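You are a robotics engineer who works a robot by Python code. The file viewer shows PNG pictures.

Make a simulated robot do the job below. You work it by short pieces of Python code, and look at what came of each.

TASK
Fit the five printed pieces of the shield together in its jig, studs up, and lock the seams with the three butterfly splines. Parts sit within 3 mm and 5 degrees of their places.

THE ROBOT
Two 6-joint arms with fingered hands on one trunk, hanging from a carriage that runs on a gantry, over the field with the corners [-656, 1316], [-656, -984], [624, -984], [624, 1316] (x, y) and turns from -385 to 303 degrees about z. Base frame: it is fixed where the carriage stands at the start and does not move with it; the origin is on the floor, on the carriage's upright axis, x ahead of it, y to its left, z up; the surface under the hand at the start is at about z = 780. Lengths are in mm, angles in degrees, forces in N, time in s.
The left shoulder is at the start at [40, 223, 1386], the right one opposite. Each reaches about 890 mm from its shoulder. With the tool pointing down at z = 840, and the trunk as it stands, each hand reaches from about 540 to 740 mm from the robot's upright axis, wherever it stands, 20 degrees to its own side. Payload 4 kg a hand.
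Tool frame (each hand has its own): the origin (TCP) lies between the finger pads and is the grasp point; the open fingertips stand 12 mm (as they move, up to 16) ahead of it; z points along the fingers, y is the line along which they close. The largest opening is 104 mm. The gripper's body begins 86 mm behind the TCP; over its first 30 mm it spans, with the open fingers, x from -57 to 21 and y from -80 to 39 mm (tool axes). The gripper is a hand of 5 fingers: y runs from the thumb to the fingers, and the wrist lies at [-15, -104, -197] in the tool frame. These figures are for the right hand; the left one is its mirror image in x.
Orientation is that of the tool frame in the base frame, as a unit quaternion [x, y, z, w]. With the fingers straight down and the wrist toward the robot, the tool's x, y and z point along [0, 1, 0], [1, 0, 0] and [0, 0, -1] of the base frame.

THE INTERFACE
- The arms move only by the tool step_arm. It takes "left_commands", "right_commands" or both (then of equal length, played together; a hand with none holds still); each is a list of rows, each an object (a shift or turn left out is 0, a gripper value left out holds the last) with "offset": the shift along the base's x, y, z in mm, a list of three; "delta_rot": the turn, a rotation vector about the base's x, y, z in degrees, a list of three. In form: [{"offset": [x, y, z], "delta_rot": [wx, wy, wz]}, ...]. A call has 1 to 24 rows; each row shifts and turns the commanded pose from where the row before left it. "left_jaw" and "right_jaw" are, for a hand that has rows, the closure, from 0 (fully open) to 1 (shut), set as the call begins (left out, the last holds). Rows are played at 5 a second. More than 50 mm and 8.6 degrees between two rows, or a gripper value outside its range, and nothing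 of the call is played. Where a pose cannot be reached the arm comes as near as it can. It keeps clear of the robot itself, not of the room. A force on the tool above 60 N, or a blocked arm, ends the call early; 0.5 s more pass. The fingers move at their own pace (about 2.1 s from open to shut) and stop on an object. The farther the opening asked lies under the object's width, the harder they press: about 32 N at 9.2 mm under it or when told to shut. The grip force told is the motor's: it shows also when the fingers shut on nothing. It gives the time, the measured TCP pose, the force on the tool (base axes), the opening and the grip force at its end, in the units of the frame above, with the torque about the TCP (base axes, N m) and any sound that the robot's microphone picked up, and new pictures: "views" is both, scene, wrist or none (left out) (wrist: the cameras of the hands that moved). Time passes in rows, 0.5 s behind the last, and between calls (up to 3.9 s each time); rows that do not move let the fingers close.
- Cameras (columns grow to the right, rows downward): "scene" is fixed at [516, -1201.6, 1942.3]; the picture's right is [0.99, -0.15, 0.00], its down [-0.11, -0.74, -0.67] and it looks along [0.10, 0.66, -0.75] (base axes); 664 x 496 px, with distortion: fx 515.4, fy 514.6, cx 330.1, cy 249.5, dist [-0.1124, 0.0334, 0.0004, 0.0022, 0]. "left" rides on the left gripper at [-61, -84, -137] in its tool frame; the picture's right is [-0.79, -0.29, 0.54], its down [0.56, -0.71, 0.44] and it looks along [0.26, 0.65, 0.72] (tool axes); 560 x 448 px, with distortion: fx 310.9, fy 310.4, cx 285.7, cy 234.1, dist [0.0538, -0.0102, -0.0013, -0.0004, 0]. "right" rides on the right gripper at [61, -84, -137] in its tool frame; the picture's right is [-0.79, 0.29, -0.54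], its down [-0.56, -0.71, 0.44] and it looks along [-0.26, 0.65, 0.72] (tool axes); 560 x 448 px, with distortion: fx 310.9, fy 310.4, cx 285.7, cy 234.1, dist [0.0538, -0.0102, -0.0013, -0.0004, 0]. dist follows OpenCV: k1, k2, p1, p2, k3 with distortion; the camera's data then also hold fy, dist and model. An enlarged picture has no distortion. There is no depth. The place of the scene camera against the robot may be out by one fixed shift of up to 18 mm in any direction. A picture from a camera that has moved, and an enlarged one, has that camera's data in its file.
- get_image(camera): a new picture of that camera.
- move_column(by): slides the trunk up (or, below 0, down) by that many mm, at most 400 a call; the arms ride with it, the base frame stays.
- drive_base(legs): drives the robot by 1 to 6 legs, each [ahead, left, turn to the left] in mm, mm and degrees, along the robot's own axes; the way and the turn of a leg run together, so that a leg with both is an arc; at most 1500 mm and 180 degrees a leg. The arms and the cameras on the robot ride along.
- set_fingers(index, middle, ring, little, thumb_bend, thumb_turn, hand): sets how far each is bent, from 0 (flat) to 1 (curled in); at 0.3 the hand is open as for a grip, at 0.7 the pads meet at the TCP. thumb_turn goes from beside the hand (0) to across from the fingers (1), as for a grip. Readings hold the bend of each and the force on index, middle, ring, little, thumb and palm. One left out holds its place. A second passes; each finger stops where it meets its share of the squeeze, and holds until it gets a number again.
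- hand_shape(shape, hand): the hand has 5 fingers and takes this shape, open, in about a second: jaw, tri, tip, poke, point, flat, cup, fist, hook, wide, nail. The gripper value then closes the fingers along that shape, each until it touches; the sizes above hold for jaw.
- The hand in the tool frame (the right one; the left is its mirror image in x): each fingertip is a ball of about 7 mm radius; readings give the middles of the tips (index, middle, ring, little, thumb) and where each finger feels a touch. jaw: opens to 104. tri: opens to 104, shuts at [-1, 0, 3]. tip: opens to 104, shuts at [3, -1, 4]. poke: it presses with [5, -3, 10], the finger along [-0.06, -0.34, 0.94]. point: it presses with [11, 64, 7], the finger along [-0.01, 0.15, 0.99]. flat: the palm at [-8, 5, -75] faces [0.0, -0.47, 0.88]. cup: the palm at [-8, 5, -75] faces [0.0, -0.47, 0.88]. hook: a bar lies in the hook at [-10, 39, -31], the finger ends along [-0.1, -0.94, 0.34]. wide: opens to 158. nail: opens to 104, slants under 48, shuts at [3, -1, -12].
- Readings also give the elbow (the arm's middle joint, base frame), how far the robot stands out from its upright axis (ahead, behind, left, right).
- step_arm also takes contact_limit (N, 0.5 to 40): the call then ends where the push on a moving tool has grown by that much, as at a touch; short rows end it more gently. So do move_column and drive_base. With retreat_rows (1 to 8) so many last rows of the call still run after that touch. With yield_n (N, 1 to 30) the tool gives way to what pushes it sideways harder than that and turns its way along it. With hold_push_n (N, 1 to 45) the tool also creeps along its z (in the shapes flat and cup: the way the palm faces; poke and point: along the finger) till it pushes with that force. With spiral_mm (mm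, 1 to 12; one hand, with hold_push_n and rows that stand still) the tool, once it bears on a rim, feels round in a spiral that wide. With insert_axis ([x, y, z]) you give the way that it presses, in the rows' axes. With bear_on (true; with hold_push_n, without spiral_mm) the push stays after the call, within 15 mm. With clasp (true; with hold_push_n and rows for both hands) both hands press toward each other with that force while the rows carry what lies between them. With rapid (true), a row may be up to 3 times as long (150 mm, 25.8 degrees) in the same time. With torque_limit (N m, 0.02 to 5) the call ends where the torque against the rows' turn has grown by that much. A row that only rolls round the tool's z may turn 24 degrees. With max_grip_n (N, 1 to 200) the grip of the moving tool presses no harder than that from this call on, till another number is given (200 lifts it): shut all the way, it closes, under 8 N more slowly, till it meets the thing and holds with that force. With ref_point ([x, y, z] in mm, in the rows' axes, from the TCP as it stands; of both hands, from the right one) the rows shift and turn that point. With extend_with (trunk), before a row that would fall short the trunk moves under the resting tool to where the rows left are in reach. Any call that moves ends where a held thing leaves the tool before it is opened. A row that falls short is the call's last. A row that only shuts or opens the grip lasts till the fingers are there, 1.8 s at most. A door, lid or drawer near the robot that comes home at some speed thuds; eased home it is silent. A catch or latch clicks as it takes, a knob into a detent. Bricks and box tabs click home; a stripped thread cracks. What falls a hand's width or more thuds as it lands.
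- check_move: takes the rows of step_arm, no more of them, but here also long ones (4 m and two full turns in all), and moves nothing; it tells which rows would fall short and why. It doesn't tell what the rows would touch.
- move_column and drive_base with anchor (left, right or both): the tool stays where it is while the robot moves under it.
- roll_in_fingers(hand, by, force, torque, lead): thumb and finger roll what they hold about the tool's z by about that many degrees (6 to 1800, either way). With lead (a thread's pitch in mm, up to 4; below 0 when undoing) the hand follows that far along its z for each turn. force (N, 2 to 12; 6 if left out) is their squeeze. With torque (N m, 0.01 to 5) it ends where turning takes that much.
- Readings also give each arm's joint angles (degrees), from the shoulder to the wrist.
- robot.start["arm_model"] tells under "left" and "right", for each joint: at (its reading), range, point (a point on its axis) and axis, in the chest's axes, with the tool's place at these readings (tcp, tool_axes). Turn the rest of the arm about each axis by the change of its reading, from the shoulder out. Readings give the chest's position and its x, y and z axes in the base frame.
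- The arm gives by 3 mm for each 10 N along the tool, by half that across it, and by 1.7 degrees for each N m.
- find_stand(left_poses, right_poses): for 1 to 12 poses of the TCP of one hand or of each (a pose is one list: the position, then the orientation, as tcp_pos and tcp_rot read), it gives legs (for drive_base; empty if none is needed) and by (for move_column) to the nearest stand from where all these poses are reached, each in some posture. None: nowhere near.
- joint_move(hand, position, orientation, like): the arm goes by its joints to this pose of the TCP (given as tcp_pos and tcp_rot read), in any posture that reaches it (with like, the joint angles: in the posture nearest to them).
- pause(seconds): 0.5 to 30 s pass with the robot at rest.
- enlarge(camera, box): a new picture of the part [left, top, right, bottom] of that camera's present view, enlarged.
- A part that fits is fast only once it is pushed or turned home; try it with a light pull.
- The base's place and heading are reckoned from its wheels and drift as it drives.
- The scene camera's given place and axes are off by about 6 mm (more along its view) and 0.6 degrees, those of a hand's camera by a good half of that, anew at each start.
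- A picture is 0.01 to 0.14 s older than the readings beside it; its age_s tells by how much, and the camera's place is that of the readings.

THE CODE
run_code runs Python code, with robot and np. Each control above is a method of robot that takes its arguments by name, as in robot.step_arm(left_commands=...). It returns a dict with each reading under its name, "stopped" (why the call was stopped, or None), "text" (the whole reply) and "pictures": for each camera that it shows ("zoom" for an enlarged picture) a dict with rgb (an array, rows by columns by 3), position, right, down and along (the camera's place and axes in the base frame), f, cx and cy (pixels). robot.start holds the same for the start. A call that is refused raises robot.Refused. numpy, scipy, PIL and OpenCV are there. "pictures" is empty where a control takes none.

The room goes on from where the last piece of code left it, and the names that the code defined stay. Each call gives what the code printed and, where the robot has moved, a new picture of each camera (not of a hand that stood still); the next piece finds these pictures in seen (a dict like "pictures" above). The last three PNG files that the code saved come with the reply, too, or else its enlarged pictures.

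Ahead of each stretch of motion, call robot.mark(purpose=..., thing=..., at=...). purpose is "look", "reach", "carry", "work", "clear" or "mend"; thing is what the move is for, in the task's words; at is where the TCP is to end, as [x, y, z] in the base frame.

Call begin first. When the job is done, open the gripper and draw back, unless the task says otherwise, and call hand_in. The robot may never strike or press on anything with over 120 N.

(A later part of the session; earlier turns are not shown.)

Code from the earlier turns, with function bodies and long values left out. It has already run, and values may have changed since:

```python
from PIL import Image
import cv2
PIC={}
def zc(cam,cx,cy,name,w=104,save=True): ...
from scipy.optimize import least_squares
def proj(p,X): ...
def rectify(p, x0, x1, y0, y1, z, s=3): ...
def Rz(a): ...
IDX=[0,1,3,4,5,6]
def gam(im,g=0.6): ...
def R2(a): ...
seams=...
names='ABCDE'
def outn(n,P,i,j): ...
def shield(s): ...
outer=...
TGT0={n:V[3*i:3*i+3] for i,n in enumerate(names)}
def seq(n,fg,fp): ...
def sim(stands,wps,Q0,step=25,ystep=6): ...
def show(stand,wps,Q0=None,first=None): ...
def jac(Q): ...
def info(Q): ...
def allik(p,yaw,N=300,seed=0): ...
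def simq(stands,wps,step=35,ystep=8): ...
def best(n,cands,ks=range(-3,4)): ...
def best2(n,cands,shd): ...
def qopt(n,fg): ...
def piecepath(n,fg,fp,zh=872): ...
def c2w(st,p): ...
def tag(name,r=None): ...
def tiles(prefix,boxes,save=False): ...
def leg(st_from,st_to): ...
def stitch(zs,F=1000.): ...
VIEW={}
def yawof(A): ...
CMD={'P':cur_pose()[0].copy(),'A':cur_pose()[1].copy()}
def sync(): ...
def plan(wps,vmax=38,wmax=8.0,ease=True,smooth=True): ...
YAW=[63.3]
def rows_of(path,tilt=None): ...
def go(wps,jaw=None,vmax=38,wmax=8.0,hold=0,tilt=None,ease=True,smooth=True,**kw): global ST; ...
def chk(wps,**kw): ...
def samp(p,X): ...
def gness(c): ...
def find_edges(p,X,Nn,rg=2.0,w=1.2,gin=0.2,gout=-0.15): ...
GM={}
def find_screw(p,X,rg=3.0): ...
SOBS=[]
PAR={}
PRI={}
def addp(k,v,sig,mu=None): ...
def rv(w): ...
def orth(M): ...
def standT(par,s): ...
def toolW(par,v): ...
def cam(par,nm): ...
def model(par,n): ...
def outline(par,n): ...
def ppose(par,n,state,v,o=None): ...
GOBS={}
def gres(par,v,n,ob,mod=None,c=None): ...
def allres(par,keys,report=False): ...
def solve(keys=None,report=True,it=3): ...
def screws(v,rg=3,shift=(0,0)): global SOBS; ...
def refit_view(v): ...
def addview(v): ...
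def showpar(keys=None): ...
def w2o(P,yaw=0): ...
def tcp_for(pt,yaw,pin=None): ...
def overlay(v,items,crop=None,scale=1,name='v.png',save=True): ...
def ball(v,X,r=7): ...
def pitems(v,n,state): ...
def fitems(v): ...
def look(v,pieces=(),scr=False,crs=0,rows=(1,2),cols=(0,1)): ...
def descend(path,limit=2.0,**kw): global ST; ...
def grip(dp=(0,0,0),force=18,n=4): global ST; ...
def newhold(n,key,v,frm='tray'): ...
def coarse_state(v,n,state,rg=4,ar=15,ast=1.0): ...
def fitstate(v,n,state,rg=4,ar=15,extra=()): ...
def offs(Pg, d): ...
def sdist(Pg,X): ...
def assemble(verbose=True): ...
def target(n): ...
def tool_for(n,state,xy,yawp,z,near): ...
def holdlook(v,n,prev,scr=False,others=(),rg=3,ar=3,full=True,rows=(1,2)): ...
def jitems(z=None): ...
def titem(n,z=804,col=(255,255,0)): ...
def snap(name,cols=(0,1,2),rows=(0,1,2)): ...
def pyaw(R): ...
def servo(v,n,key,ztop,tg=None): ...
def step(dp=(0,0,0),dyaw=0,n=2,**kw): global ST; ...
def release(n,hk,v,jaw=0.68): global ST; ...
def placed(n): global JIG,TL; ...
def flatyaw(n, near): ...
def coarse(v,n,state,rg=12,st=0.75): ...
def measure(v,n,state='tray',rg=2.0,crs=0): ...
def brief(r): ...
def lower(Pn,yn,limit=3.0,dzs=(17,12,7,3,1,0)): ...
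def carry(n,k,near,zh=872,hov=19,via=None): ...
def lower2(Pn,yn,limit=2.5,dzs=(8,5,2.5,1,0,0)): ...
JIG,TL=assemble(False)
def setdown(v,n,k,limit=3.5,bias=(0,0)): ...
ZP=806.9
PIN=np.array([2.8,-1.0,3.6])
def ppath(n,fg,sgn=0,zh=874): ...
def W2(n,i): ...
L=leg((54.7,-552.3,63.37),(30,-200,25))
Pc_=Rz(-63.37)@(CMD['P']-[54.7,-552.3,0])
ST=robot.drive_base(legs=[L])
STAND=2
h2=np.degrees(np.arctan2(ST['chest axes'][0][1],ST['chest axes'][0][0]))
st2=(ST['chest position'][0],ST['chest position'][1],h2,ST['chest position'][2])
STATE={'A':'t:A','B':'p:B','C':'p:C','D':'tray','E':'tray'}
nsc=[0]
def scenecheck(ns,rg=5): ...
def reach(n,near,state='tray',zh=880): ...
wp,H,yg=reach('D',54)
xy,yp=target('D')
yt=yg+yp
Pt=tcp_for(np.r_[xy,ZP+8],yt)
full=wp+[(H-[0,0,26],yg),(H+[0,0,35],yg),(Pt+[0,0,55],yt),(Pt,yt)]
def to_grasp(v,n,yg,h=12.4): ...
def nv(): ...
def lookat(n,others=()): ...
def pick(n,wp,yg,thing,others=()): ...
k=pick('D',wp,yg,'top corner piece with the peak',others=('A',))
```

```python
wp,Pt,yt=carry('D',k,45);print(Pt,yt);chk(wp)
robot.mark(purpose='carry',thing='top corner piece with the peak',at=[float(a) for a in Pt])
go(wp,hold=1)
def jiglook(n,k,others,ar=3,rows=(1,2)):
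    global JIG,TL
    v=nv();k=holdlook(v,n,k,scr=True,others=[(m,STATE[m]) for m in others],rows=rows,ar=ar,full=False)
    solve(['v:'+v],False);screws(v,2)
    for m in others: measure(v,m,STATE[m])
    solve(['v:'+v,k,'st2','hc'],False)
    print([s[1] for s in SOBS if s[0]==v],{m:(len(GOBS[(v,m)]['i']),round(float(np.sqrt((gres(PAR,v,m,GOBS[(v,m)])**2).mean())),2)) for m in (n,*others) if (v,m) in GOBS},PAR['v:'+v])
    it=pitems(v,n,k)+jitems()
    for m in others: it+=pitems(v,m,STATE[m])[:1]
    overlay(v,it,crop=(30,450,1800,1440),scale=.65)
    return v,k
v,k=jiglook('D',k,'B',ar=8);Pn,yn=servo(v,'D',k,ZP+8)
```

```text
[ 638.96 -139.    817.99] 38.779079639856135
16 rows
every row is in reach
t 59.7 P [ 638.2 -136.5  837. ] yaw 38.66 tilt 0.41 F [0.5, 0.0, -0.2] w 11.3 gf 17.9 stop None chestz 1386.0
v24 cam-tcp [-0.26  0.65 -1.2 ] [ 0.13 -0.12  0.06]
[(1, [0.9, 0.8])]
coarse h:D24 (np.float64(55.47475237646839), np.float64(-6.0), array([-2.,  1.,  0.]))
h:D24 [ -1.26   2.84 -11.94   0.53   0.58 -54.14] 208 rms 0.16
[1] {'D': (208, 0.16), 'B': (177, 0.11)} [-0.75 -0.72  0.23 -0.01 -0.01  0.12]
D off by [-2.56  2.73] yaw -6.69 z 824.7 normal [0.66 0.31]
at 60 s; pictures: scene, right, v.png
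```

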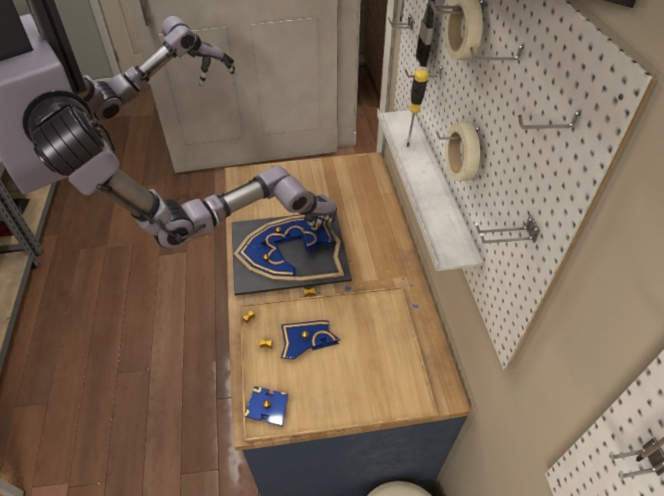

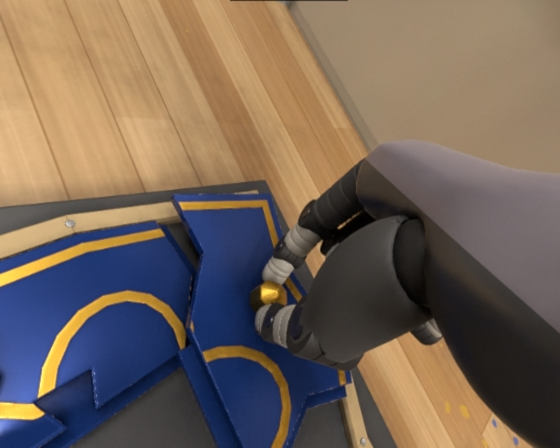

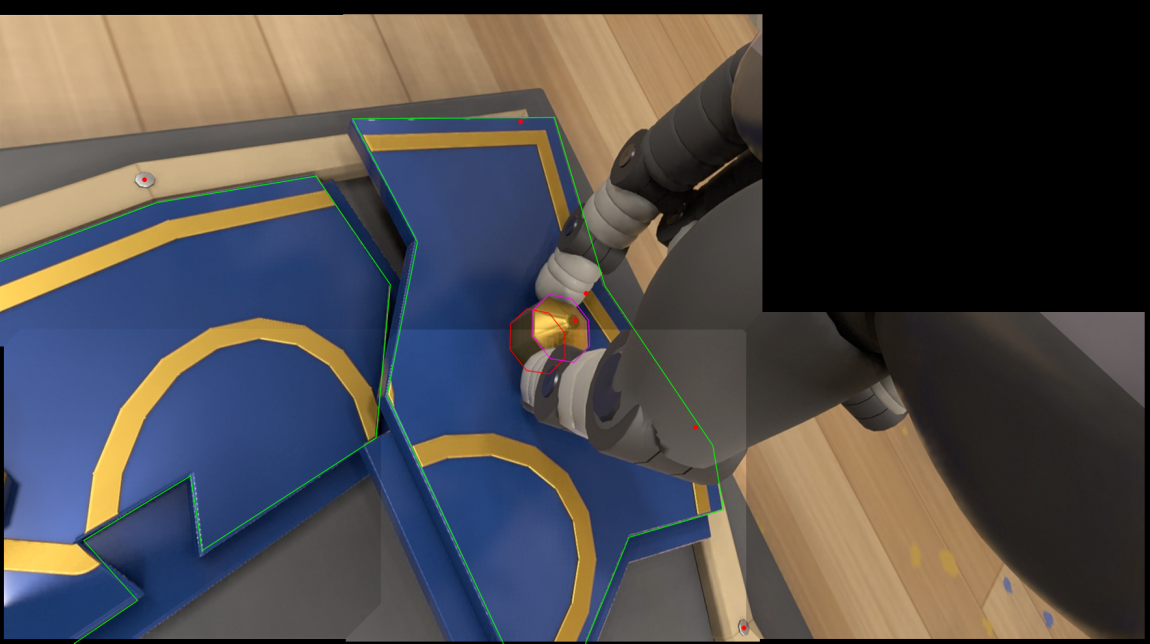

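```python
Pn,yn=servo(v,'D',k,ZP+13.5)
P0=CMD['P'].copy();y0=YAW[0]
descend([[*(P0+(Pn-P0)*np.array([a,a,b])),y0+(yn-y0)*a] for a,b in ((.35,0),(.75,.2),(1,.6),(1,1),(1,1))],2.5)
v,k=jiglook('D',k,'B');Pn,yn=servo(v,'D',k,ZP+7)
```

```text
D off by [-2.56  2.73] yaw -6.69 z 824.7 normal [0.66 0.31]
t 60.8 P [ 640.3 -139.5  833.5] yaw 45.23 tilt 0.51 F [-0.8, -0.4, -0.7] w 11.3 gf 18.1 stop None chestz 1386.0
v25 cam-tcp [-0.05  0.57 -0.84] [ 0.    0.02 -0.05]
[(1, [-0.1, -1.0])]
coarse h:D25 (np.float64(58.784244978961624), np.float64(0.0), array([0., 0., 0.]))
h:D25 [ -1.26   2.85 -11.94   0.51   0.58 -54.17] 208 rms 0.16
[1] {'D': (208, 0.16), 'B': (172, 0.1)} [ 0.14  0.86  0.29  0.04 -0.02  0.02]
D off by [0.44 0.96] yaw -0.31 z 821.4 normal [0.42 0.4 ]
at 61 s; pictures: scene, right, v.png
```

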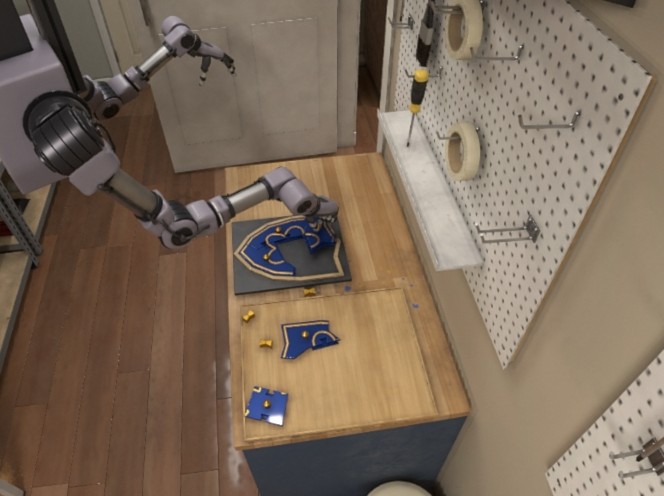

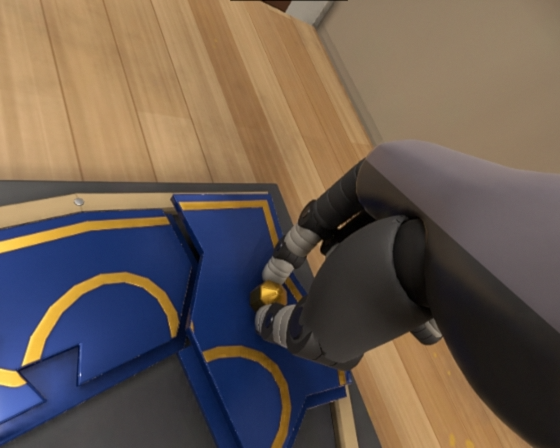

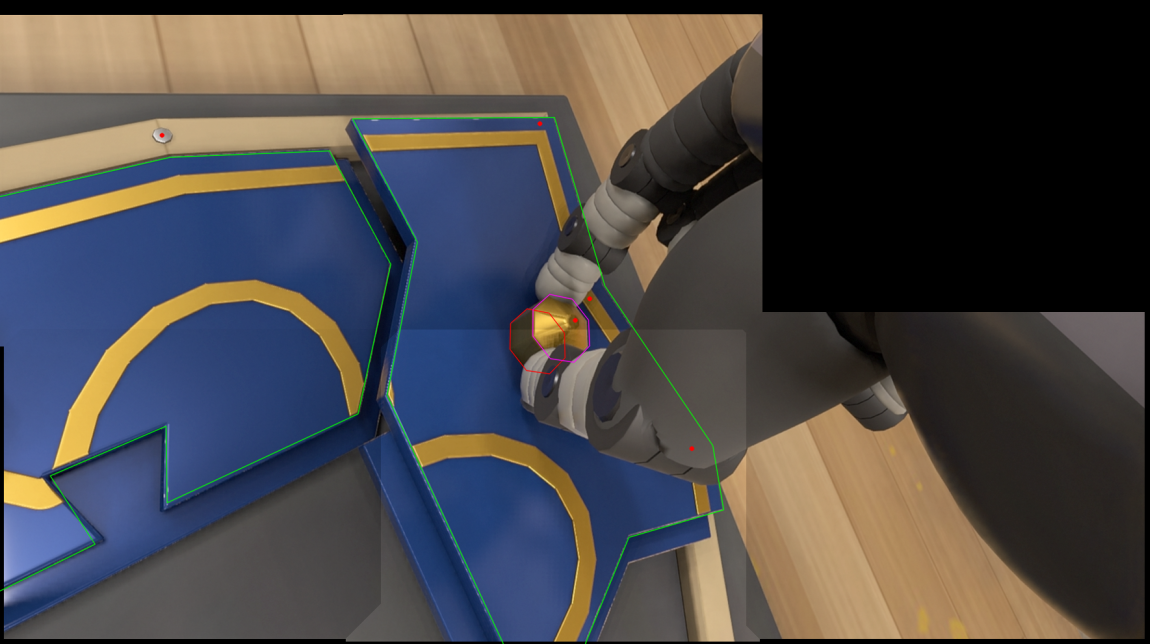

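```python
lower2(Pn,yn,dzs=(6,4,2,0.7,0))
v,k=jiglook('D',k,'B');Pn,yn=servo(v,'D',k,ZP)
```

```text
t 62.2 P [ 640.4 -140.5  824.7] yaw 45.69 tilt 0.57 F [0.2, 0.4, -1.0] w 11.3 gf 18.1 stop None chestz 1386.0
v26 cam-tcp [ 0.51 -0.38  0.54] [ 0.14 -0.06 -0.03]
[(0, [-0.4, -1.2]), (1, [0.0, -1.1])]
coarse h:D26 (np.float64(58.930620323593395), np.float64(0.0), array([0., 0., 0.]))
h:D26 [ -1.25   2.85 -11.95   0.5    0.58 -54.18] 208 rms 0.16
[0, 1] {'D': (208, 0.16), 'B': (170, 0.09)} [ 0.    0.91  0.34  0.05 -0.02  0.03]
D off by [ 0.68 -0.5 ] yaw 0.16 z 813.3 normal [0.42 0.43]
at 62 s; pictures: scene, right, v.png
```

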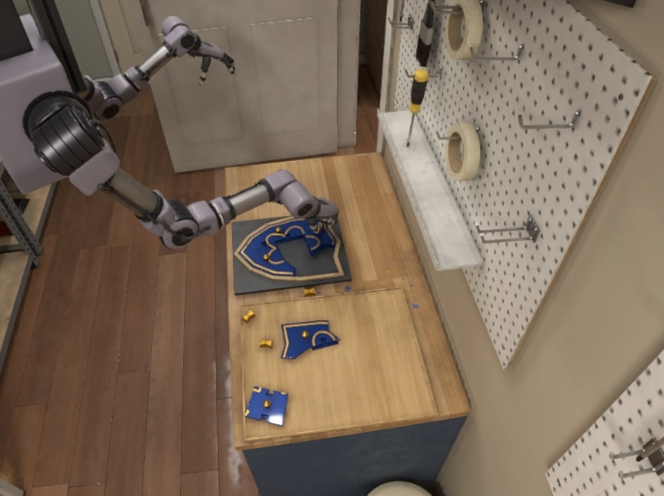

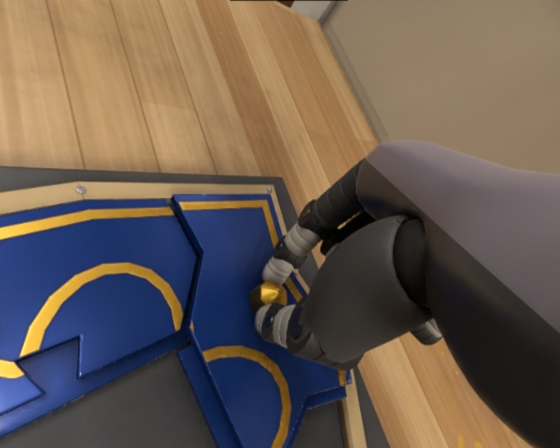

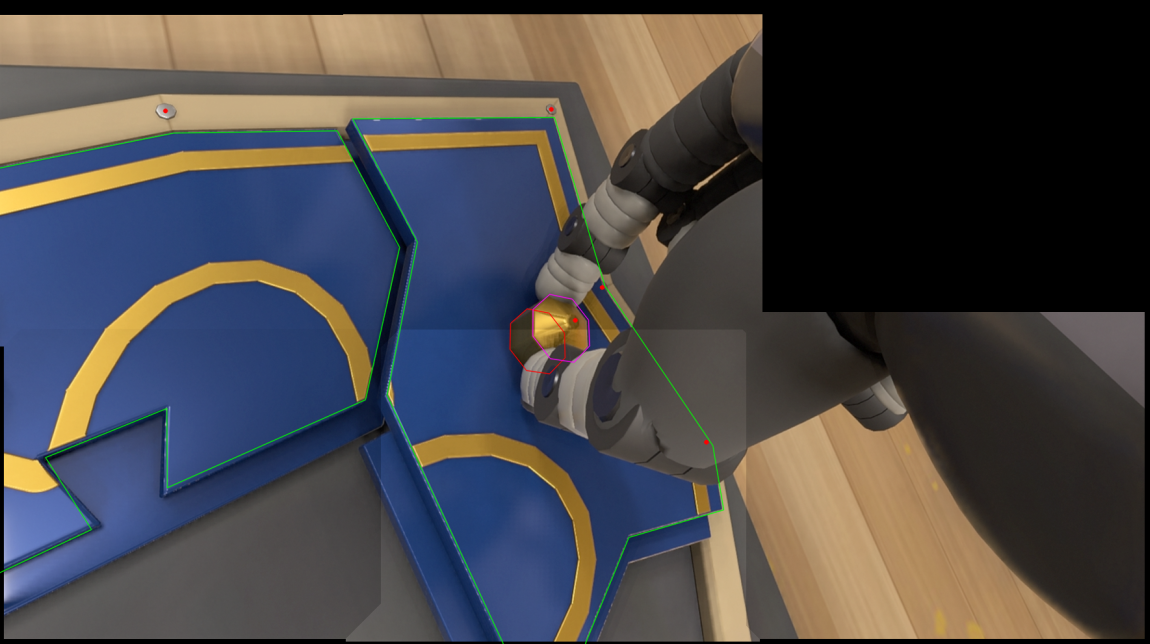

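```python
def setdown(v,n,k,limit=3.5,bias=(0,0),gain=0.85):
    t,R=ppose(PAR,n,k,v);xy,yp=target(n)
    Pn,yn=servo(v,n,k,ZP,(xy-8*R[:2,2]+np.array(bias),yp))
    Pn[:2]=CMD['P'][:2]+gain*(Pn-CMD['P'])[:2];yn=YAW[0]+gain*(yn-YAW[0])
    z0=CMD['P'][2]-Pn[2]
    return descend([[*Pn[:2],Pn[2]+dz,yn] for dz in (6,4.5,3,2,1,0,-1,-2,-3,-4) if dz<z0-.5],limit)
setdown(v,'D',k,bias=(-0.1,0.1))
v,k=jiglook('D',k,'B');Pn,yn=servo(v,'D',k,ZP)
```

```text
D off by [ 0.83 -0.54] yaw 0.16 z 813.3 normal [0.42 0.43]
t 64.4 P [ 639.5 -139.6  819.9] yaw 45.69 tilt 0.51 F [-0.7, 0.2, 1.8] w 11.4 gf 18.2 stop stopped in row 9 (right hand): the force on the tool changed by as much as was asked; the commanded pose now lies on the row's line, as far along as the tool got chestz 1386.0
v27 cam-tcp [-0.45 -0.73 -1.12] [ 0.08 -0.04 -0.01]
[(0, [-0.1, -0.7]), (1, [-0.3, -0.7]), (11, [-0.1, -0.8])]
coarse h:D27 (np.float64(57.01484890652331), np.float64(0.0), array([0., 0., 0.]))
h:D27 [ -1.28   2.85 -11.8    0.39   0.03 -54.23] 208 rms 0.18
[0, 1, 11] {'D': (208, 0.18), 'B': (171, 0.09)} [ 0.45  0.93 -0.4   0.01 -0.01 -0.  ]
D off by [-0.27  0.25] yaw 0.10 z 807.1 normal [-0.06  0.08]
at 64 s; pictures: scene, right, v.png
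```

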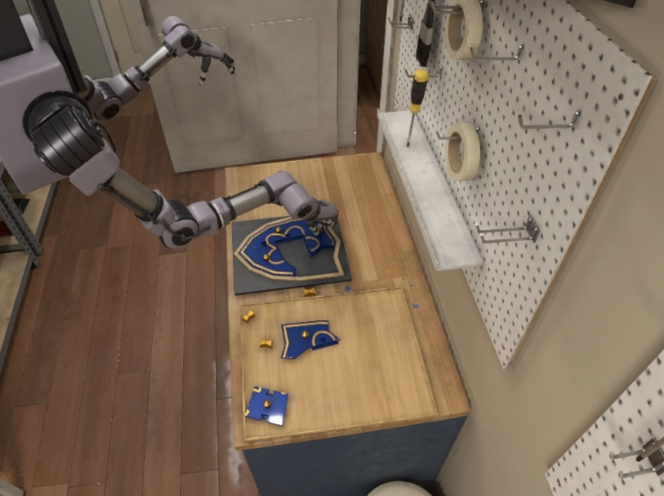

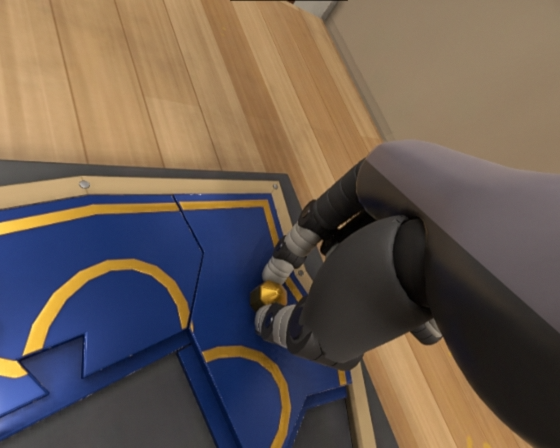

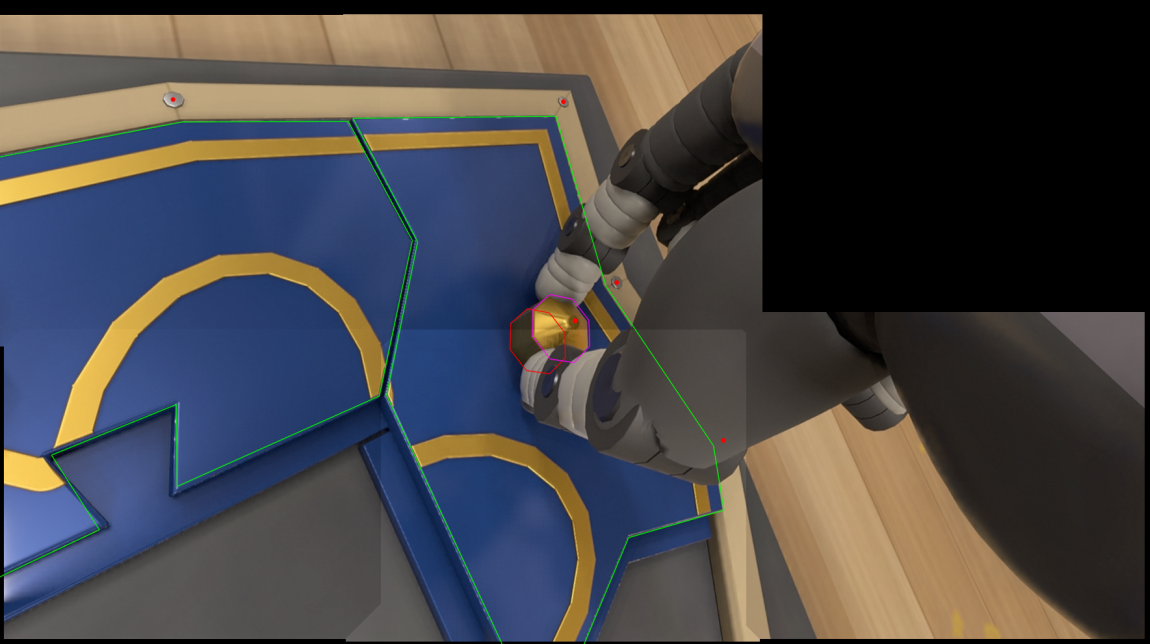

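```python
robot.mark(purpose='clear',thing='top corner piece with the peak',at=[float(a) for a in CMD['P']+[0,0,50]])
step((0.1,0,0),0,1,right_jaw=1.0,max_grip_n=5)
def release(n,hk,others,jaw=0.68):
    global ST
    t,R=ppose(PAR,n,hk,list(VIEW)[-1]);v=nv()
    ST=robot.step_arm(right_commands=[dict(offset=[0,0,0])]*2+[dict(offset=[0,0,2]),dict(offset=[0,0,6])],right_jaw=jaw);CMD['P']=CMD['P']+[0,0,8];brief(ST)
    key='p:'+n;addp(key,np.r_[t[:2],ZP,0,0,pyaw(R)],[5,5,1.5,.3,.3,5]);STATE[n]=key
    look(v,[(m,STATE[m]) for m in others],scr=True,crs=2);solve(['v:'+v],False);screws(v,2)
    for m in others: measure(v,m,STATE[m])
    fitstate(v,n,key,3,3);solve(report=False,it=2)
    for m in (n,*others): placed(m)
    return v
v=release('D',k,'B')
scenecheck('AEC')
PANG=14.;PIN=np.array([3.0,-1.0,3.6])
wp,H,yg=reach('A',-85,'t:A');print(H,yg)
xy,yp=target('A');yt=yg+yp-3;Pt=tcp_for(np.r_[xy,ZP+8],yt)
full=wp+[(H-[0,0,26],yg),(H+[0,0,35],yg),(Pt+[0,0,55],yt),(Pt,yt)]
chk(full);show(st2,full,np.array(ST['right_joint angles'])[IDX],(CMD['P'],YAW[0]))
Image.fromarray(PIC[v]['rgb'][500::3,::3]).save('v.png')
```

```text
t 65.3 P [ 639.7 -140.   820.1] yaw 45.80 tilt 0.51 F [-0.8, -0.3, 0.4] w 12.1 gf 6.2 stop None chestz 1386.0
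t 67.6 P [ 640.9 -140.1  828.2] yaw 45.59 tilt 0.36 F [-1.2, 0.1, -0.5] w 33.0 gf 0.1 stop None chestz 1386.0
v28 cam-tcp [-0.75  0.15 -1.33] [-0.1  -0.1   0.07]
[(0, [0.6, -0.6]), (1, [0.3, -0.5]), (11, [0.6, -0.8])]
coarse p:D (np.float64(58.2828616677436), np.float64(0.0), array([0., 0., 0.]))
p:D [ 636.53 -138.48  807.08   -0.02   -0.03   -9.1 ] 217 rms 0.09
D placed off [-0.7  -0.37] yaw -0.10 z 806.9 tilt [-0.02 -0.04]
B placed off [-0.38 -0.22] yaw 0.02 z 806.9 tilt [-0.13  0.11]
A scene: shift [0.03 0.01] turn 0.03 357 edges rms 0.03
E scene: shift [0.1  0.03] turn -0.02 114 edges rms 0.05
C scene: shift [0.12 0.01] turn -0.07 327 edges rms 0.10
[ 551.89 -492.51  837.26] -82.70528484584432
44 rows
every row is in reach
[ 641. -142.  854.] 43 Q [ 18.  -3.  77.   8. -59. -19.] e 0.0 sv 97 dq 6 mg 20 [ 175. -203. -317.]
[ 596. -317.  880.] -19 Q [  1.   2.  96. -25. -71.  48.] e 0.0 sv 95 dq 7 mg 20 [  74. -234. -344.]
[ 554. -483.  859.] -80 Q [ -2.  16.  91. -19. -98. 103.] e 0.0 sv 98 dq 6 mg 17 [  60. -320. -331.]
[ 552. -493.  837.] -83 Q [ -2.  17.  86. -19. -96. 107.] e 0.0 sv 103 dq 4 mg 19 [  62. -321. -331.]
[ 552. -493.  811.] -83 Q [ -1.  15.  81. -20. -92. 109.] e 0.0 sv 105 dq 5 mg 23 [  66. -314. -332.]
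[ 552. -493.  872.] -83 Q [  -2.   18.   93.  -17. -102.  105.] e 0.0 sv 97 dq 6 mg 13 [  59. -331. -328.]
[ 615. -252.  874.] 95 Q [ 19.  18.  79.  52. -87. -71.] e 0.0 sv 90 dq 7 mg 16 [ 178. -327. -299.]
[ 615. -252.  818.] 95 Q [ 21.  15.  67.  51. -80. -79.] e 0.0 sv 78 dq 7 mg 31 [ 189. -315. -298.]
at 68 s; pictures: scene, right, v.png
```

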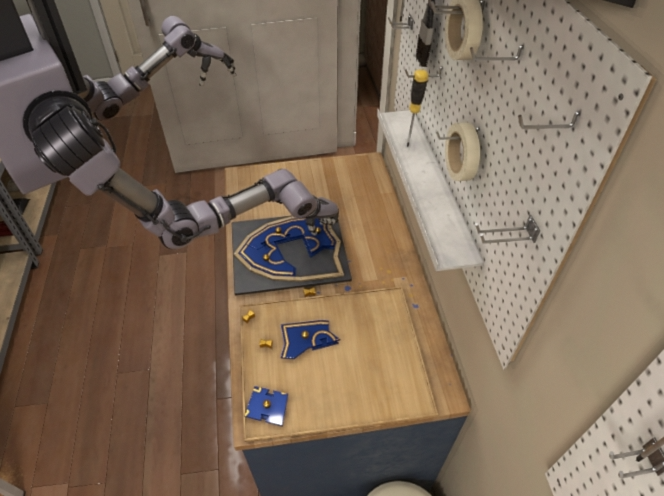

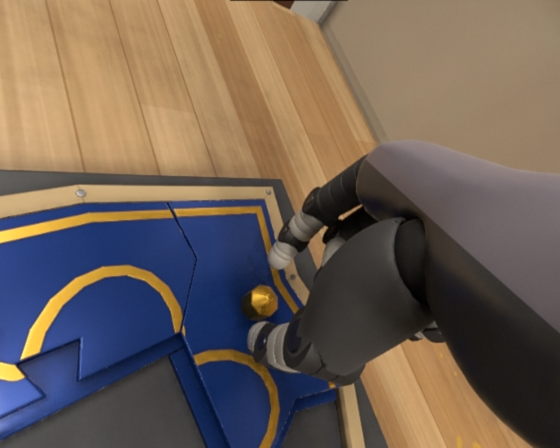

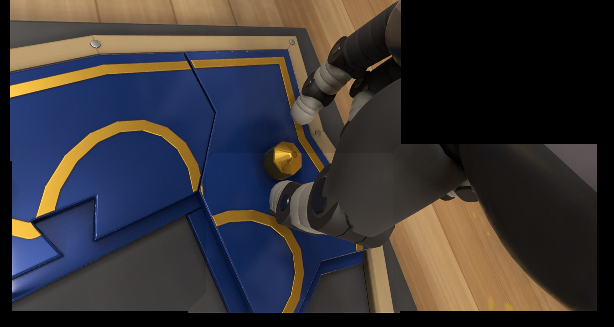

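```python
JIG,TL=assemble()
for n in names: print(n,TL[n],target(n))
showpar(['sc','hc','zt','zs','st2','p:B','p:C','p:D'])
def wpoly(n,pose=None):
    if pose is None: t,R=ppose(PAR,n,STATE[n],None);pose=(t[:2],pyaw(R))
    return outline(PAR,n)[:,:2]@R2(pose[1]).T+pose[0]
def gaps(n,pose,others):
    P={m:wpoly(m) for m in others};P[n]=wpoly(n,pose);o={}
    for a,i,j,b,k_,l in seams:
        if n in (a,b) and a in P and b in P:
            nn=outn(a,P[a],i,j);o.setdefault(a+b,[]).extend([round(float((P[b][k_]-P[a][i])@nn),1),round(float((P[b][l]-P[a][j])@nn),1)])
    return o
print(gaps('A',target('A'),'CD'),gaps('E',target('E'),'BCD'),gaps('B',(PAR['p:B'][:2],PAR['p:B'][5]),'CD'))
zc('scene',287,248,'sK',w=110,save=False)
c=cam(PAR,'sK');im,_=rectify(c,380,710,-320,-50,ZP,4)
def drawtop(im,x0,y1,s,polys):
    im=gam(im,.7).copy()
    for P_,col in polys:
        cv2.polylines(im,[(np.c_[(P_[:,0]-x0)*s,(y1-P_[:,1])*s]*16).astype(np.int32)],True,col,1,cv2.LINE_AA,4)
    return im
Image.fromarray(drawtop(im,380,-50,4,[(wpoly(n,target(n)),(255,255,0)) for n in 'AE'])).save('v.png')
```

```text
jig [ 564.02 -182.78   -0.02  121.98  -77.04  104.51 -136.29   62.9  -177.5   109.85   55.73  128.12  116.41] rms 0.02 
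gap,offsets [ 1.57  7.45 12.51 17.72] 
seams [ 0.72  0.79 -0.26 -0.26 -0.52 -0.34 -0.43 -0.33  0.06  0.31  0.48  0.01  0.31  0.15  0.27  0.86 -0.11  0.16 -0.16 -1.14  0.51 -0.36 -0.08 -0.16] 
gold rms 0.16
A [ 48.14 -70.68 181.14] (array([ 612.12, -253.48]), np.float64(181.12152167586825))
B [-44.2   64.41 -35.56] (array([ 519.84, -118.35]), np.float64(-35.5811278588812))
C [ -89.35  -38.74 -143.67] (array([ 474.65, -221.49]), np.float64(-143.69423151082492))
D [73.17 44.71 -8.98] (array([ 637.2, -138.1]), np.float64(-8.999346109421769))
E [ -8.08  -3.24 211.24] (array([ 555.93, -186.02]), np.float64(211.2139281567494))
sc [ 0.73  3.67 -8.73 -0.28 -0.1   0.38] +- [0.79 0.65 1.01 0.03 0.03 0.03]
hc [ 1.09  0.15  0.54 -0.38  0.21 -0.15] +- [0.28 0.29 0.31 0.05 0.05 0.04]
zt [799.71] +- [0.36]
zs [803.79] +- [0.37]
st2 [-0.13  0.45 -0.04] +- [0.3  0.3  0.05]
p:B [ 519.47 -118.57  806.93   -0.13    0.11  -35.56] +- [0.27 0.25 0.4  0.11 0.11 0.06]
p:C [ 474.58 -221.41  806.74    0.12   -0.01 -143.92] +- [0.24 0.24 0.42 0.23 0.15 0.08]
p:D [ 636.5  -138.47  806.87   -0.02   -0.04   -9.1 ] +- [0.29 0.26 0.43 0.17 0.17 0.11]
{'AD': [2.5, 2.5, 0.8, 0.7], 'AC': [2.2, 1.9, 2.1, 2.6]} {'EB': [1.0, 1.1], 'EC': [1.8, 1.7], 'ED': [1.3, 0.7]} {'BC': [0.7, 1.1, 1.2, 0.5], 'BD': [1.9, 0.9, 1.3, 1.2]}
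at 68 s; pictures: v.png
```

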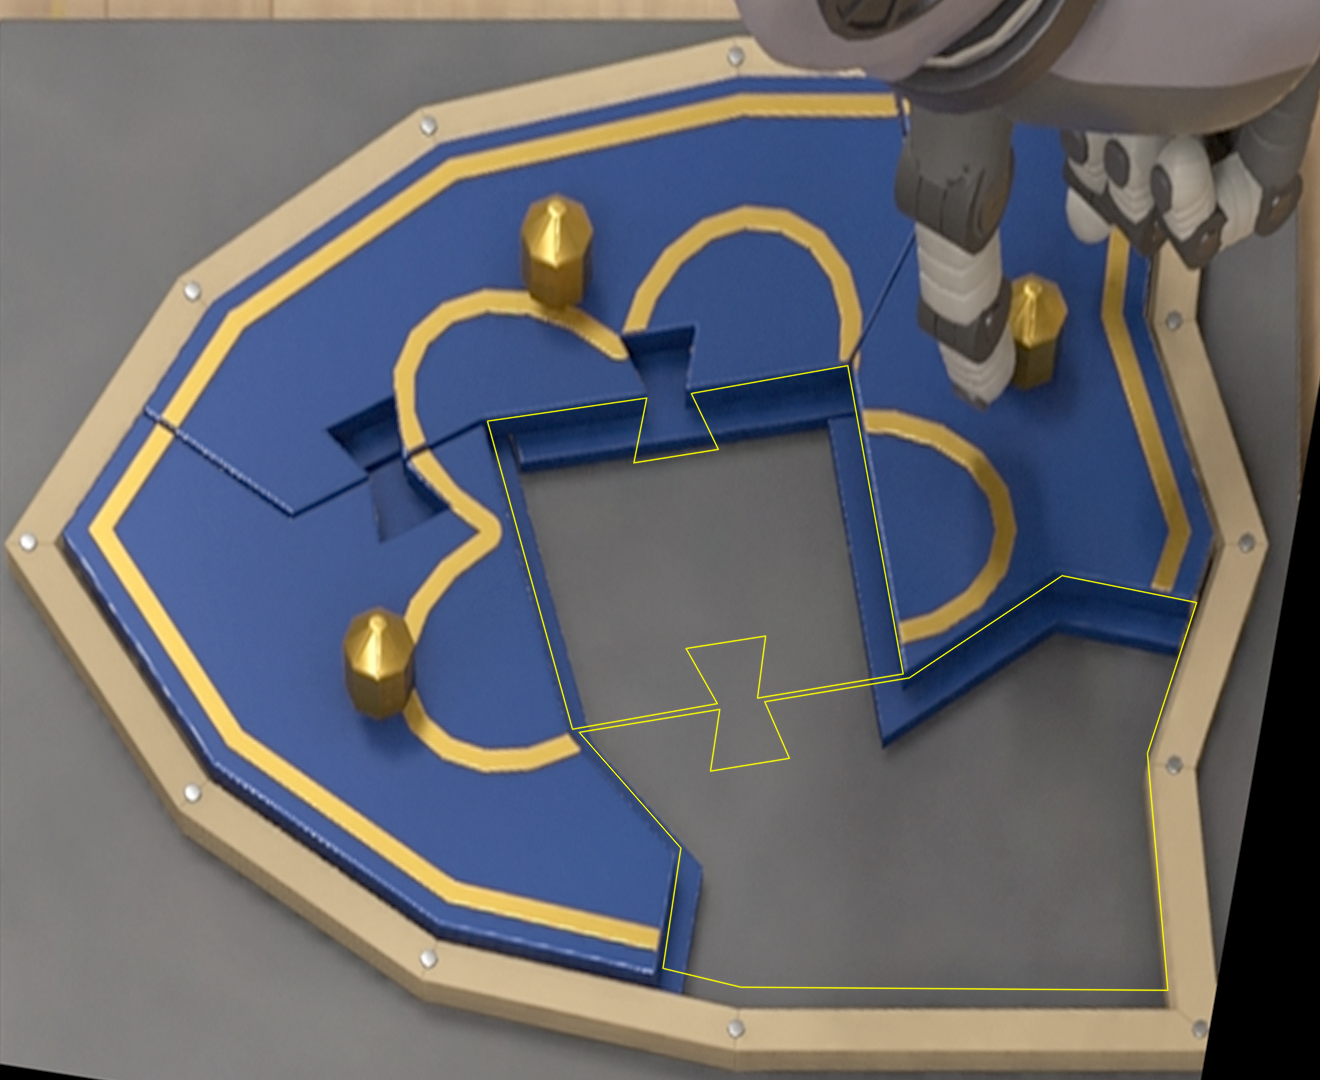

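```python
Sh=shield(JIG[3:]);GL={n:model(PAR,n)[1][:,:2] for n in names}
SEL={}
for n in 'ABCD':
    X=GL[n]@R2(TGT0[n][2]).T+TGT0[n][:2];h,nn=sdist(Sh,X);dot=((GM[n]['N'][:,:2]@R2(TGT0[n][2]).T)*nn).sum(1)
    SEL[n]=(np.where((h<22)&(dot<-.97))[0],np.where((h<22)&(dot>.97))[0])
    def f(x):
        G_=GL[n]@R2(x[2]).T+x[:2];return np.r_[sdist(Sh,G_[SEL[n][0]])[0]-x[3],sdist(Sh,G_[SEL[n][1]])[0]-x[4]]
    s=least_squares(f,np.r_[TGT0[n],12.8,18]);print(n,s.x,len(s.fun),'rms %.3f max %.2f'%(np.sqrt((s.fun**2).mean()),np.abs(s.fun).max()))
    for d1,d2 in ((12.8,18.0),(12.5,17.7)):
        s=least_squares(lambda x:f(np.r_[x,d1,d2]),TGT0[n]);print('   ',d1,s.x,'rms %.3f'%np.sqrt((s.fun**2).mean()))
```

```text
A [ 46.37 -68.96 181.13  14.14  19.44] 248 rms 0.176 max 0.43
    12.8 [ 47.77 -71.7  181.53] rms 1.035
    12.5 [ 47.99 -70.66 181.13] rms 0.295
B [-44.25  63.87 -35.47  13.    18.13] 222 rms 0.028 max 0.10
    12.8 [-44.35  64.02 -35.46] rms 0.045
    12.5 [-44.54  64.28 -35.44] rms 0.049
C [ -89.01  -38.57 -143.62   12.85   18.07] 230 rms 0.036 max 0.08
    12.8 [ -89.08  -38.58 -143.64] rms 0.038
    12.5 [ -89.47  -38.67 -143.74] rms 0.056
D [73.16 44.24 -8.51 12.77 17.93] 205 rms 0.074 max 0.81
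    12.8 [73.16 45.06 -8.98] rms 0.564
    12.5 [73.16 45.06 -8.98] rms 0.440
at 68 s; pictures: none, as the robot has not moved
```

```python
def edgesof(Pg):
    e=np.roll(Pg,-1,0)-Pg;l=np.linalg.norm(e,axis=1);e=e/l[:,None];return e,np.c_[-e[:,1],e[:,0]],l
ASG={}
e_,n_,l_=edgesof(Sh)
for n in 'ABCD':
    X=GL[n]@R2(TGT0[n][2]).T+TGT0[n][:2];Nn=GM[n]['N'][:,:2]@R2(TGT0[n][2]).T;A_=[]
    for i in range(len(X)):
        for j in range(12):
            h=(X[i]-Sh[j])@n_[j];t=(X[i]-Sh[j])@e_[j];d=Nn[i]@n_[j]
            if 0<t<l_[j] and d<-.995 and abs(h-12.8)<2.5: A_.append((i,j,0))
            if 0<t<l_[j] and d>.995 and abs(h-18)<2.5: A_.append((i,j,1))
    ASG[n]=np.array(A_)
def assemble(verbose=True):
    S_=PAR['scr'].reshape(-1,2)
    f=lambda v:(shield(v[3:])@R2(v[2]).T+v[:2]-S_).ravel()
    s=least_squares(f,np.r_[563,-178,0.5,123,-78,105,-138,64,-179,110,56,129,118]);jig=s.x;Sh=shield(jig[3:]);e_,n_,l_=edgesof(Sh)
    OL={n:outline(PAR,n)[:,:2] for n in names};GL={n:model(PAR,n)[1][:,:2] for n in names}
    def res2(v):
        X={n:v[3*i:3*i+3] for i,n in enumerate(names)};g,d0,d1,d2=v[15:];So=offs(Sh,d0)
        P={n:OL[n]@R2(X[n][2]).T+X[n][:2] for n in names};r=[]
        for a,i,j,b,k,l in seams:
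            nn=outn(a,P[a],i,j);r+=[(P[b][k]-P[a][i])@nn-g,(P[b][l]-P[a][j])@nn-g]
        for n,i,s_,t in outer:
            if t is None: r+=list(P[n][i]-So[s_])
            else:
                d=So[t]-So[s_];d/=np.linalg.norm(d);q=P[n][i]-So[s_];r.append(d[0]*q[1]-d[1]*q[0])
        for n in 'ABCD':
            i,j,w=ASG[n].T;G_=GL[n][i]@R2(X[n][2]).T+X[n][:2]
            r+=list(((G_-Sh[j])*n_[j]).sum(1)-np.where(w,d2,d1))
        return np.array(r)
    s2=least_squares(res2,np.r_[np.concatenate([TGT0[n] for n in names]),1.6,8,13,18],loss='soft_l1',f_scale=0.3)
    T_={n:s2.x[3*i:3*i+3] for i,n in enumerate(names)}
    if verbose: print('jig',jig,'rms',np.sqrt((s.fun**2).mean()).round(2),'\ngap,offsets',s2.x[15:],'\nseams',s2.fun[:24],'\ngold rms',np.sqrt((s2.fun[56:]**2).mean()).round(3),np.abs(s2.fun[56:]).max().round(2))
    return jig,T_
JIG,TL=assemble()
for n in names: print(n,TL[n],target(n))
for n in 'BCD': placed(n)
print(gaps('A',target('A'),'CD'),gaps('E',target('E'),'BCD'))
```

```text
jig [ 564.02 -182.78   -0.02  121.98  -77.04  104.51 -136.29   62.9  -177.5   109.85   55.73  128.12  116.41] rms 0.02 
gap,offsets [ 1.08  7.78 12.85 18.05] 
seams [-0.36 -0.25 -0.6  -0.57 -0.1  -0.21 -0.03 -0.24  0.5   0.56  0.6   0.48  0.3  -0.05  0.01  0.36 -0.08  0.15 -0.01 -1.04  0.12 -0.45  0.15  0.39] 
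gold rms 0.067 0.19
A [ 47.74 -70.32 181.55] (array([ 611.73, -253.13]), np.float64(181.52347711784603))
B [-44.07  64.07 -35.55] (array([ 519.97, -118.69]), np.float64(-35.574864022606135))
C [ -88.99  -38.59 -143.61] (array([ 475.01, -221.34]), np.float64(-143.63566615258702))
D [73.06 44.16 -8.52] (array([ 637.09, -138.65]), np.float64(-8.538613469835022))
E [ -7.81  -3.29 211.44] (array([ 556.2 , -186.07]), np.float64(211.41704267281207))
B placed off [-0.51  0.12] yaw 0.01 z 806.9 tilt [-0.13  0.11]
C placed off [-0.44 -0.07] yaw -0.28 z 806.7 tilt [ 0.12 -0.01]
D placed off [-0.59  0.18] yaw -0.56 z 806.9 tilt [-0.02 -0.04]
{'AD': [1.9, 1.6, 0.4, 0.1], 'AC': [2.1, 1.6, 1.8, 2.0]} {'EB': [1.2, 1.0], 'EC': [2.1, 1.8], 'ED': [1.2, 0.3]}
at 68 s; pictures: none, as the robot has not moved
```

```python
def nominal(n): return TL[n][:2]@R2(JIG[2]).T+JIG[:2],TL[n][2]+JIG[2]
def bestpose(n,others):
    xy,yp=nominal(n);PN={m:wpoly(m,nominal(m)) for m in names};PA={m:wpoly(m) for m in others}
    So=shield(JIG[3:])@R2(JIG[2]).T+JIG[:2];e_,n_,l_=edgesof(So)
    def f(x):
        D={m:PA[m]-PN[m] for m in others};D[n]=wpoly(n,(xy+x[:2],yp+x[2]))-PN[n];r=[]
        for a,i,j,b,k_,l in seams:
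            if n in (a,b) and a in D and b in D:
                nn=outn(a,PN[a],i,j);r+=[(D[b][k_]-D[a][i])@nn,(D[b][l]-D[a][j])@nn]
        for m,i,s_,t in outer:
            if m==n: r.append(0.8*D[n][i]@sdist(So,PN[n][i][None])[1][0])
        return np.array(r)
    s=least_squares(f,np.zeros(3));print(n,'bias',s.x,'gap changes',s.fun);return s.x
BIAS={n:np.zeros(3) for n in names}
def target(n):
    xy,yp=nominal(n);return xy+BIAS[n][:2],yp+BIAS[n][2]
def placed(n):
    e=PAR['p:'+n];xy,yp=nominal(n);print(n,'placed off',(e[:2]-xy).round(2),'yaw %.2f'%((e[5]-yp+180)%360-180),'z %.1f'%e[2],'tilt',e[3:5])
BIAS['A']=bestpose('A','CD')
wp,H,yg=reach('A',-85,'t:A');print(H,yg)
k=pick('A',wp,yg,'second top corner piece',others=('E',))
```

```text
A bias [-0.6   0.08  0.04] gap changes [ 0.74  0.28 -0.08 -0.45  0.14 -0.03  0.35  0.13  0.45  0.04  0.48 -0.07  0.51]
[ 551.88 -492.49  837.26] -83.1072402878221
t 71.7 P [ 551.2 -488.9  836. ] yaw -83.12 tilt 0.47 F [0.1, 0.4, 0.3] w 33.0 gf 0.0 stop None chestz 1386.0
v29 cam-tcp [-0.22 -1.13 -0.76] [-0.02  0.03 -0.05]
v29 [np.int64(255), 0] rms 0.21 view [ 0.28 -0.07 -0.51 -0.02 -0.05  0.01]
to go [  0.51  -2.95 -23.05] dyaw 0.07
t 73.6 P [ 552.6 -492.3  812.1] yaw -83.12 tilt 0.47 F [-0.1, 0.4, 0.3] w 33.0 gf 0.1 stop None chestz 1386.0
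v30 cam-tcp [-0.3  -1.73  0.55] [ 0.08 -0.    0.1 ]
v30 [np.int64(264), 0] rms 0.14 view [-0.31 -0.48  0.42 -0.03 -0.05 -0.03]
to go [-0.26  1.15 -0.73] dyaw 0.03
t 75.1 P [ 550.5 -492.4  813.5] yaw -83.12 tilt 0.47 F [1.3, -0.1, 0.2] w 12.7 gf 18.0 stop None chestz 1386.0
[16.9, 0.0, 0.0, 0.0, 16.9, 0.0] [5.9, 11.1, 3.9] [-3.5, -14.2, 2.0]
v31 cam-tcp [ 2.57  0.71 -1.15] [0.07 0.09 0.04]
[ -0.5    3.16 -13.24   0.     0.    83.08]
coarse h:A31 (np.float64(70.03435500354581), np.float64(10.0), array([-3.,  0.,  0.]))
h:A31 [ -1.07   0.73 -12.16   0.03   0.7   93.85] 261 rms 0.14
at 75 s; pictures: scene, right, v.png
```

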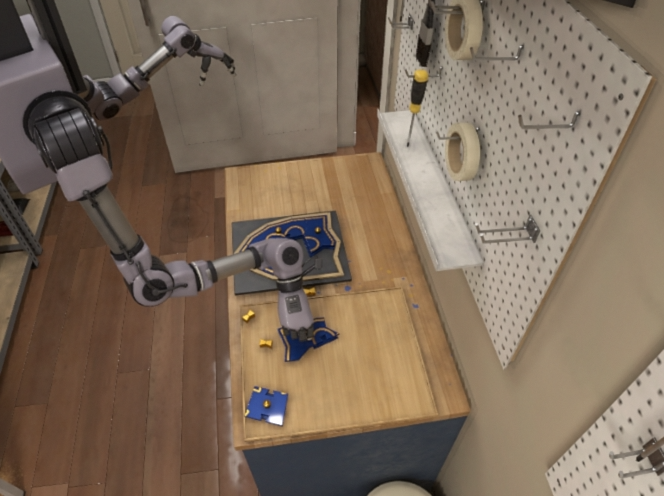

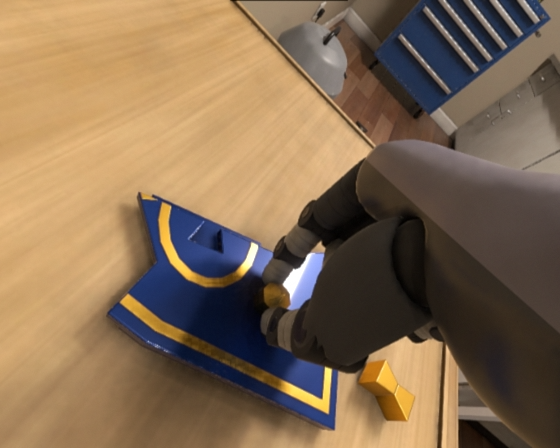

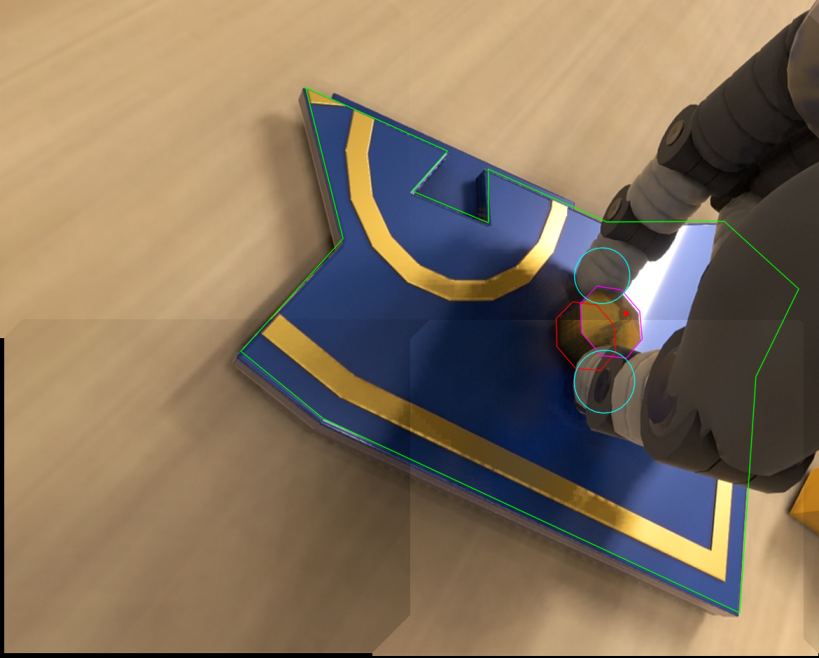

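```python
PAR['h:tmp']=PAR[k]+[0,1,0,0,0,-4]
wp,Pt,yt=carry('A','h:tmp',90,hov=21);PAR.pop('h:tmp');print(Pt,yt);chk(wp,wmax=8.5)
robot.mark(purpose='carry',thing='second top corner piece',at=[float(a) for a in Pt])
go(wp,wmax=8.5,hold=1)
v,k=jiglook('A',k,'CDB',ar=10,rows=(0,1,2));Pn,yn=servo(v,'A',k,ZP+8)
```

```text
[ 612.89 -252.34  819.06] 91.74512278524256
23 rows
every row is in reach
t 80.2 P [ 611.8 -249.3  839.6] yaw 91.60 tilt 0.36 F [-0.2, 0.9, -0.3] w 10.5 gf 17.9 stop None chestz 1386.0
v32 cam-tcp [ 0.16 -1.79 -0.63] [-0.03 -0.08  0.11]
[(1, [0.1, -0.7]), (2, [0.3, -0.4]), (3, [0.6, -0.1]), (7, [0.0, 0.4])]
coarse h:A32 (np.float64(60.16007025294746), np.float64(-10.0), array([-2.,  0.,  0.]))
h:A32 [ -0.6    2.79 -13.37   0.87  -1.35  82.66] 282 rms 0.16
[1, 2, 3, 7] {'A': (282, 0.16), 'C': (189, 0.13), 'D': (65, 0.25), 'B': (390, 0.25)} [-0.03 -0.56  0.55  0.06  0.02  0.04]
A off by [-2.03  2.06] yaw -7.22 z 826.5 normal [ 0.55 -1.48]
at 80 s; pictures: scene, right, v.png
```

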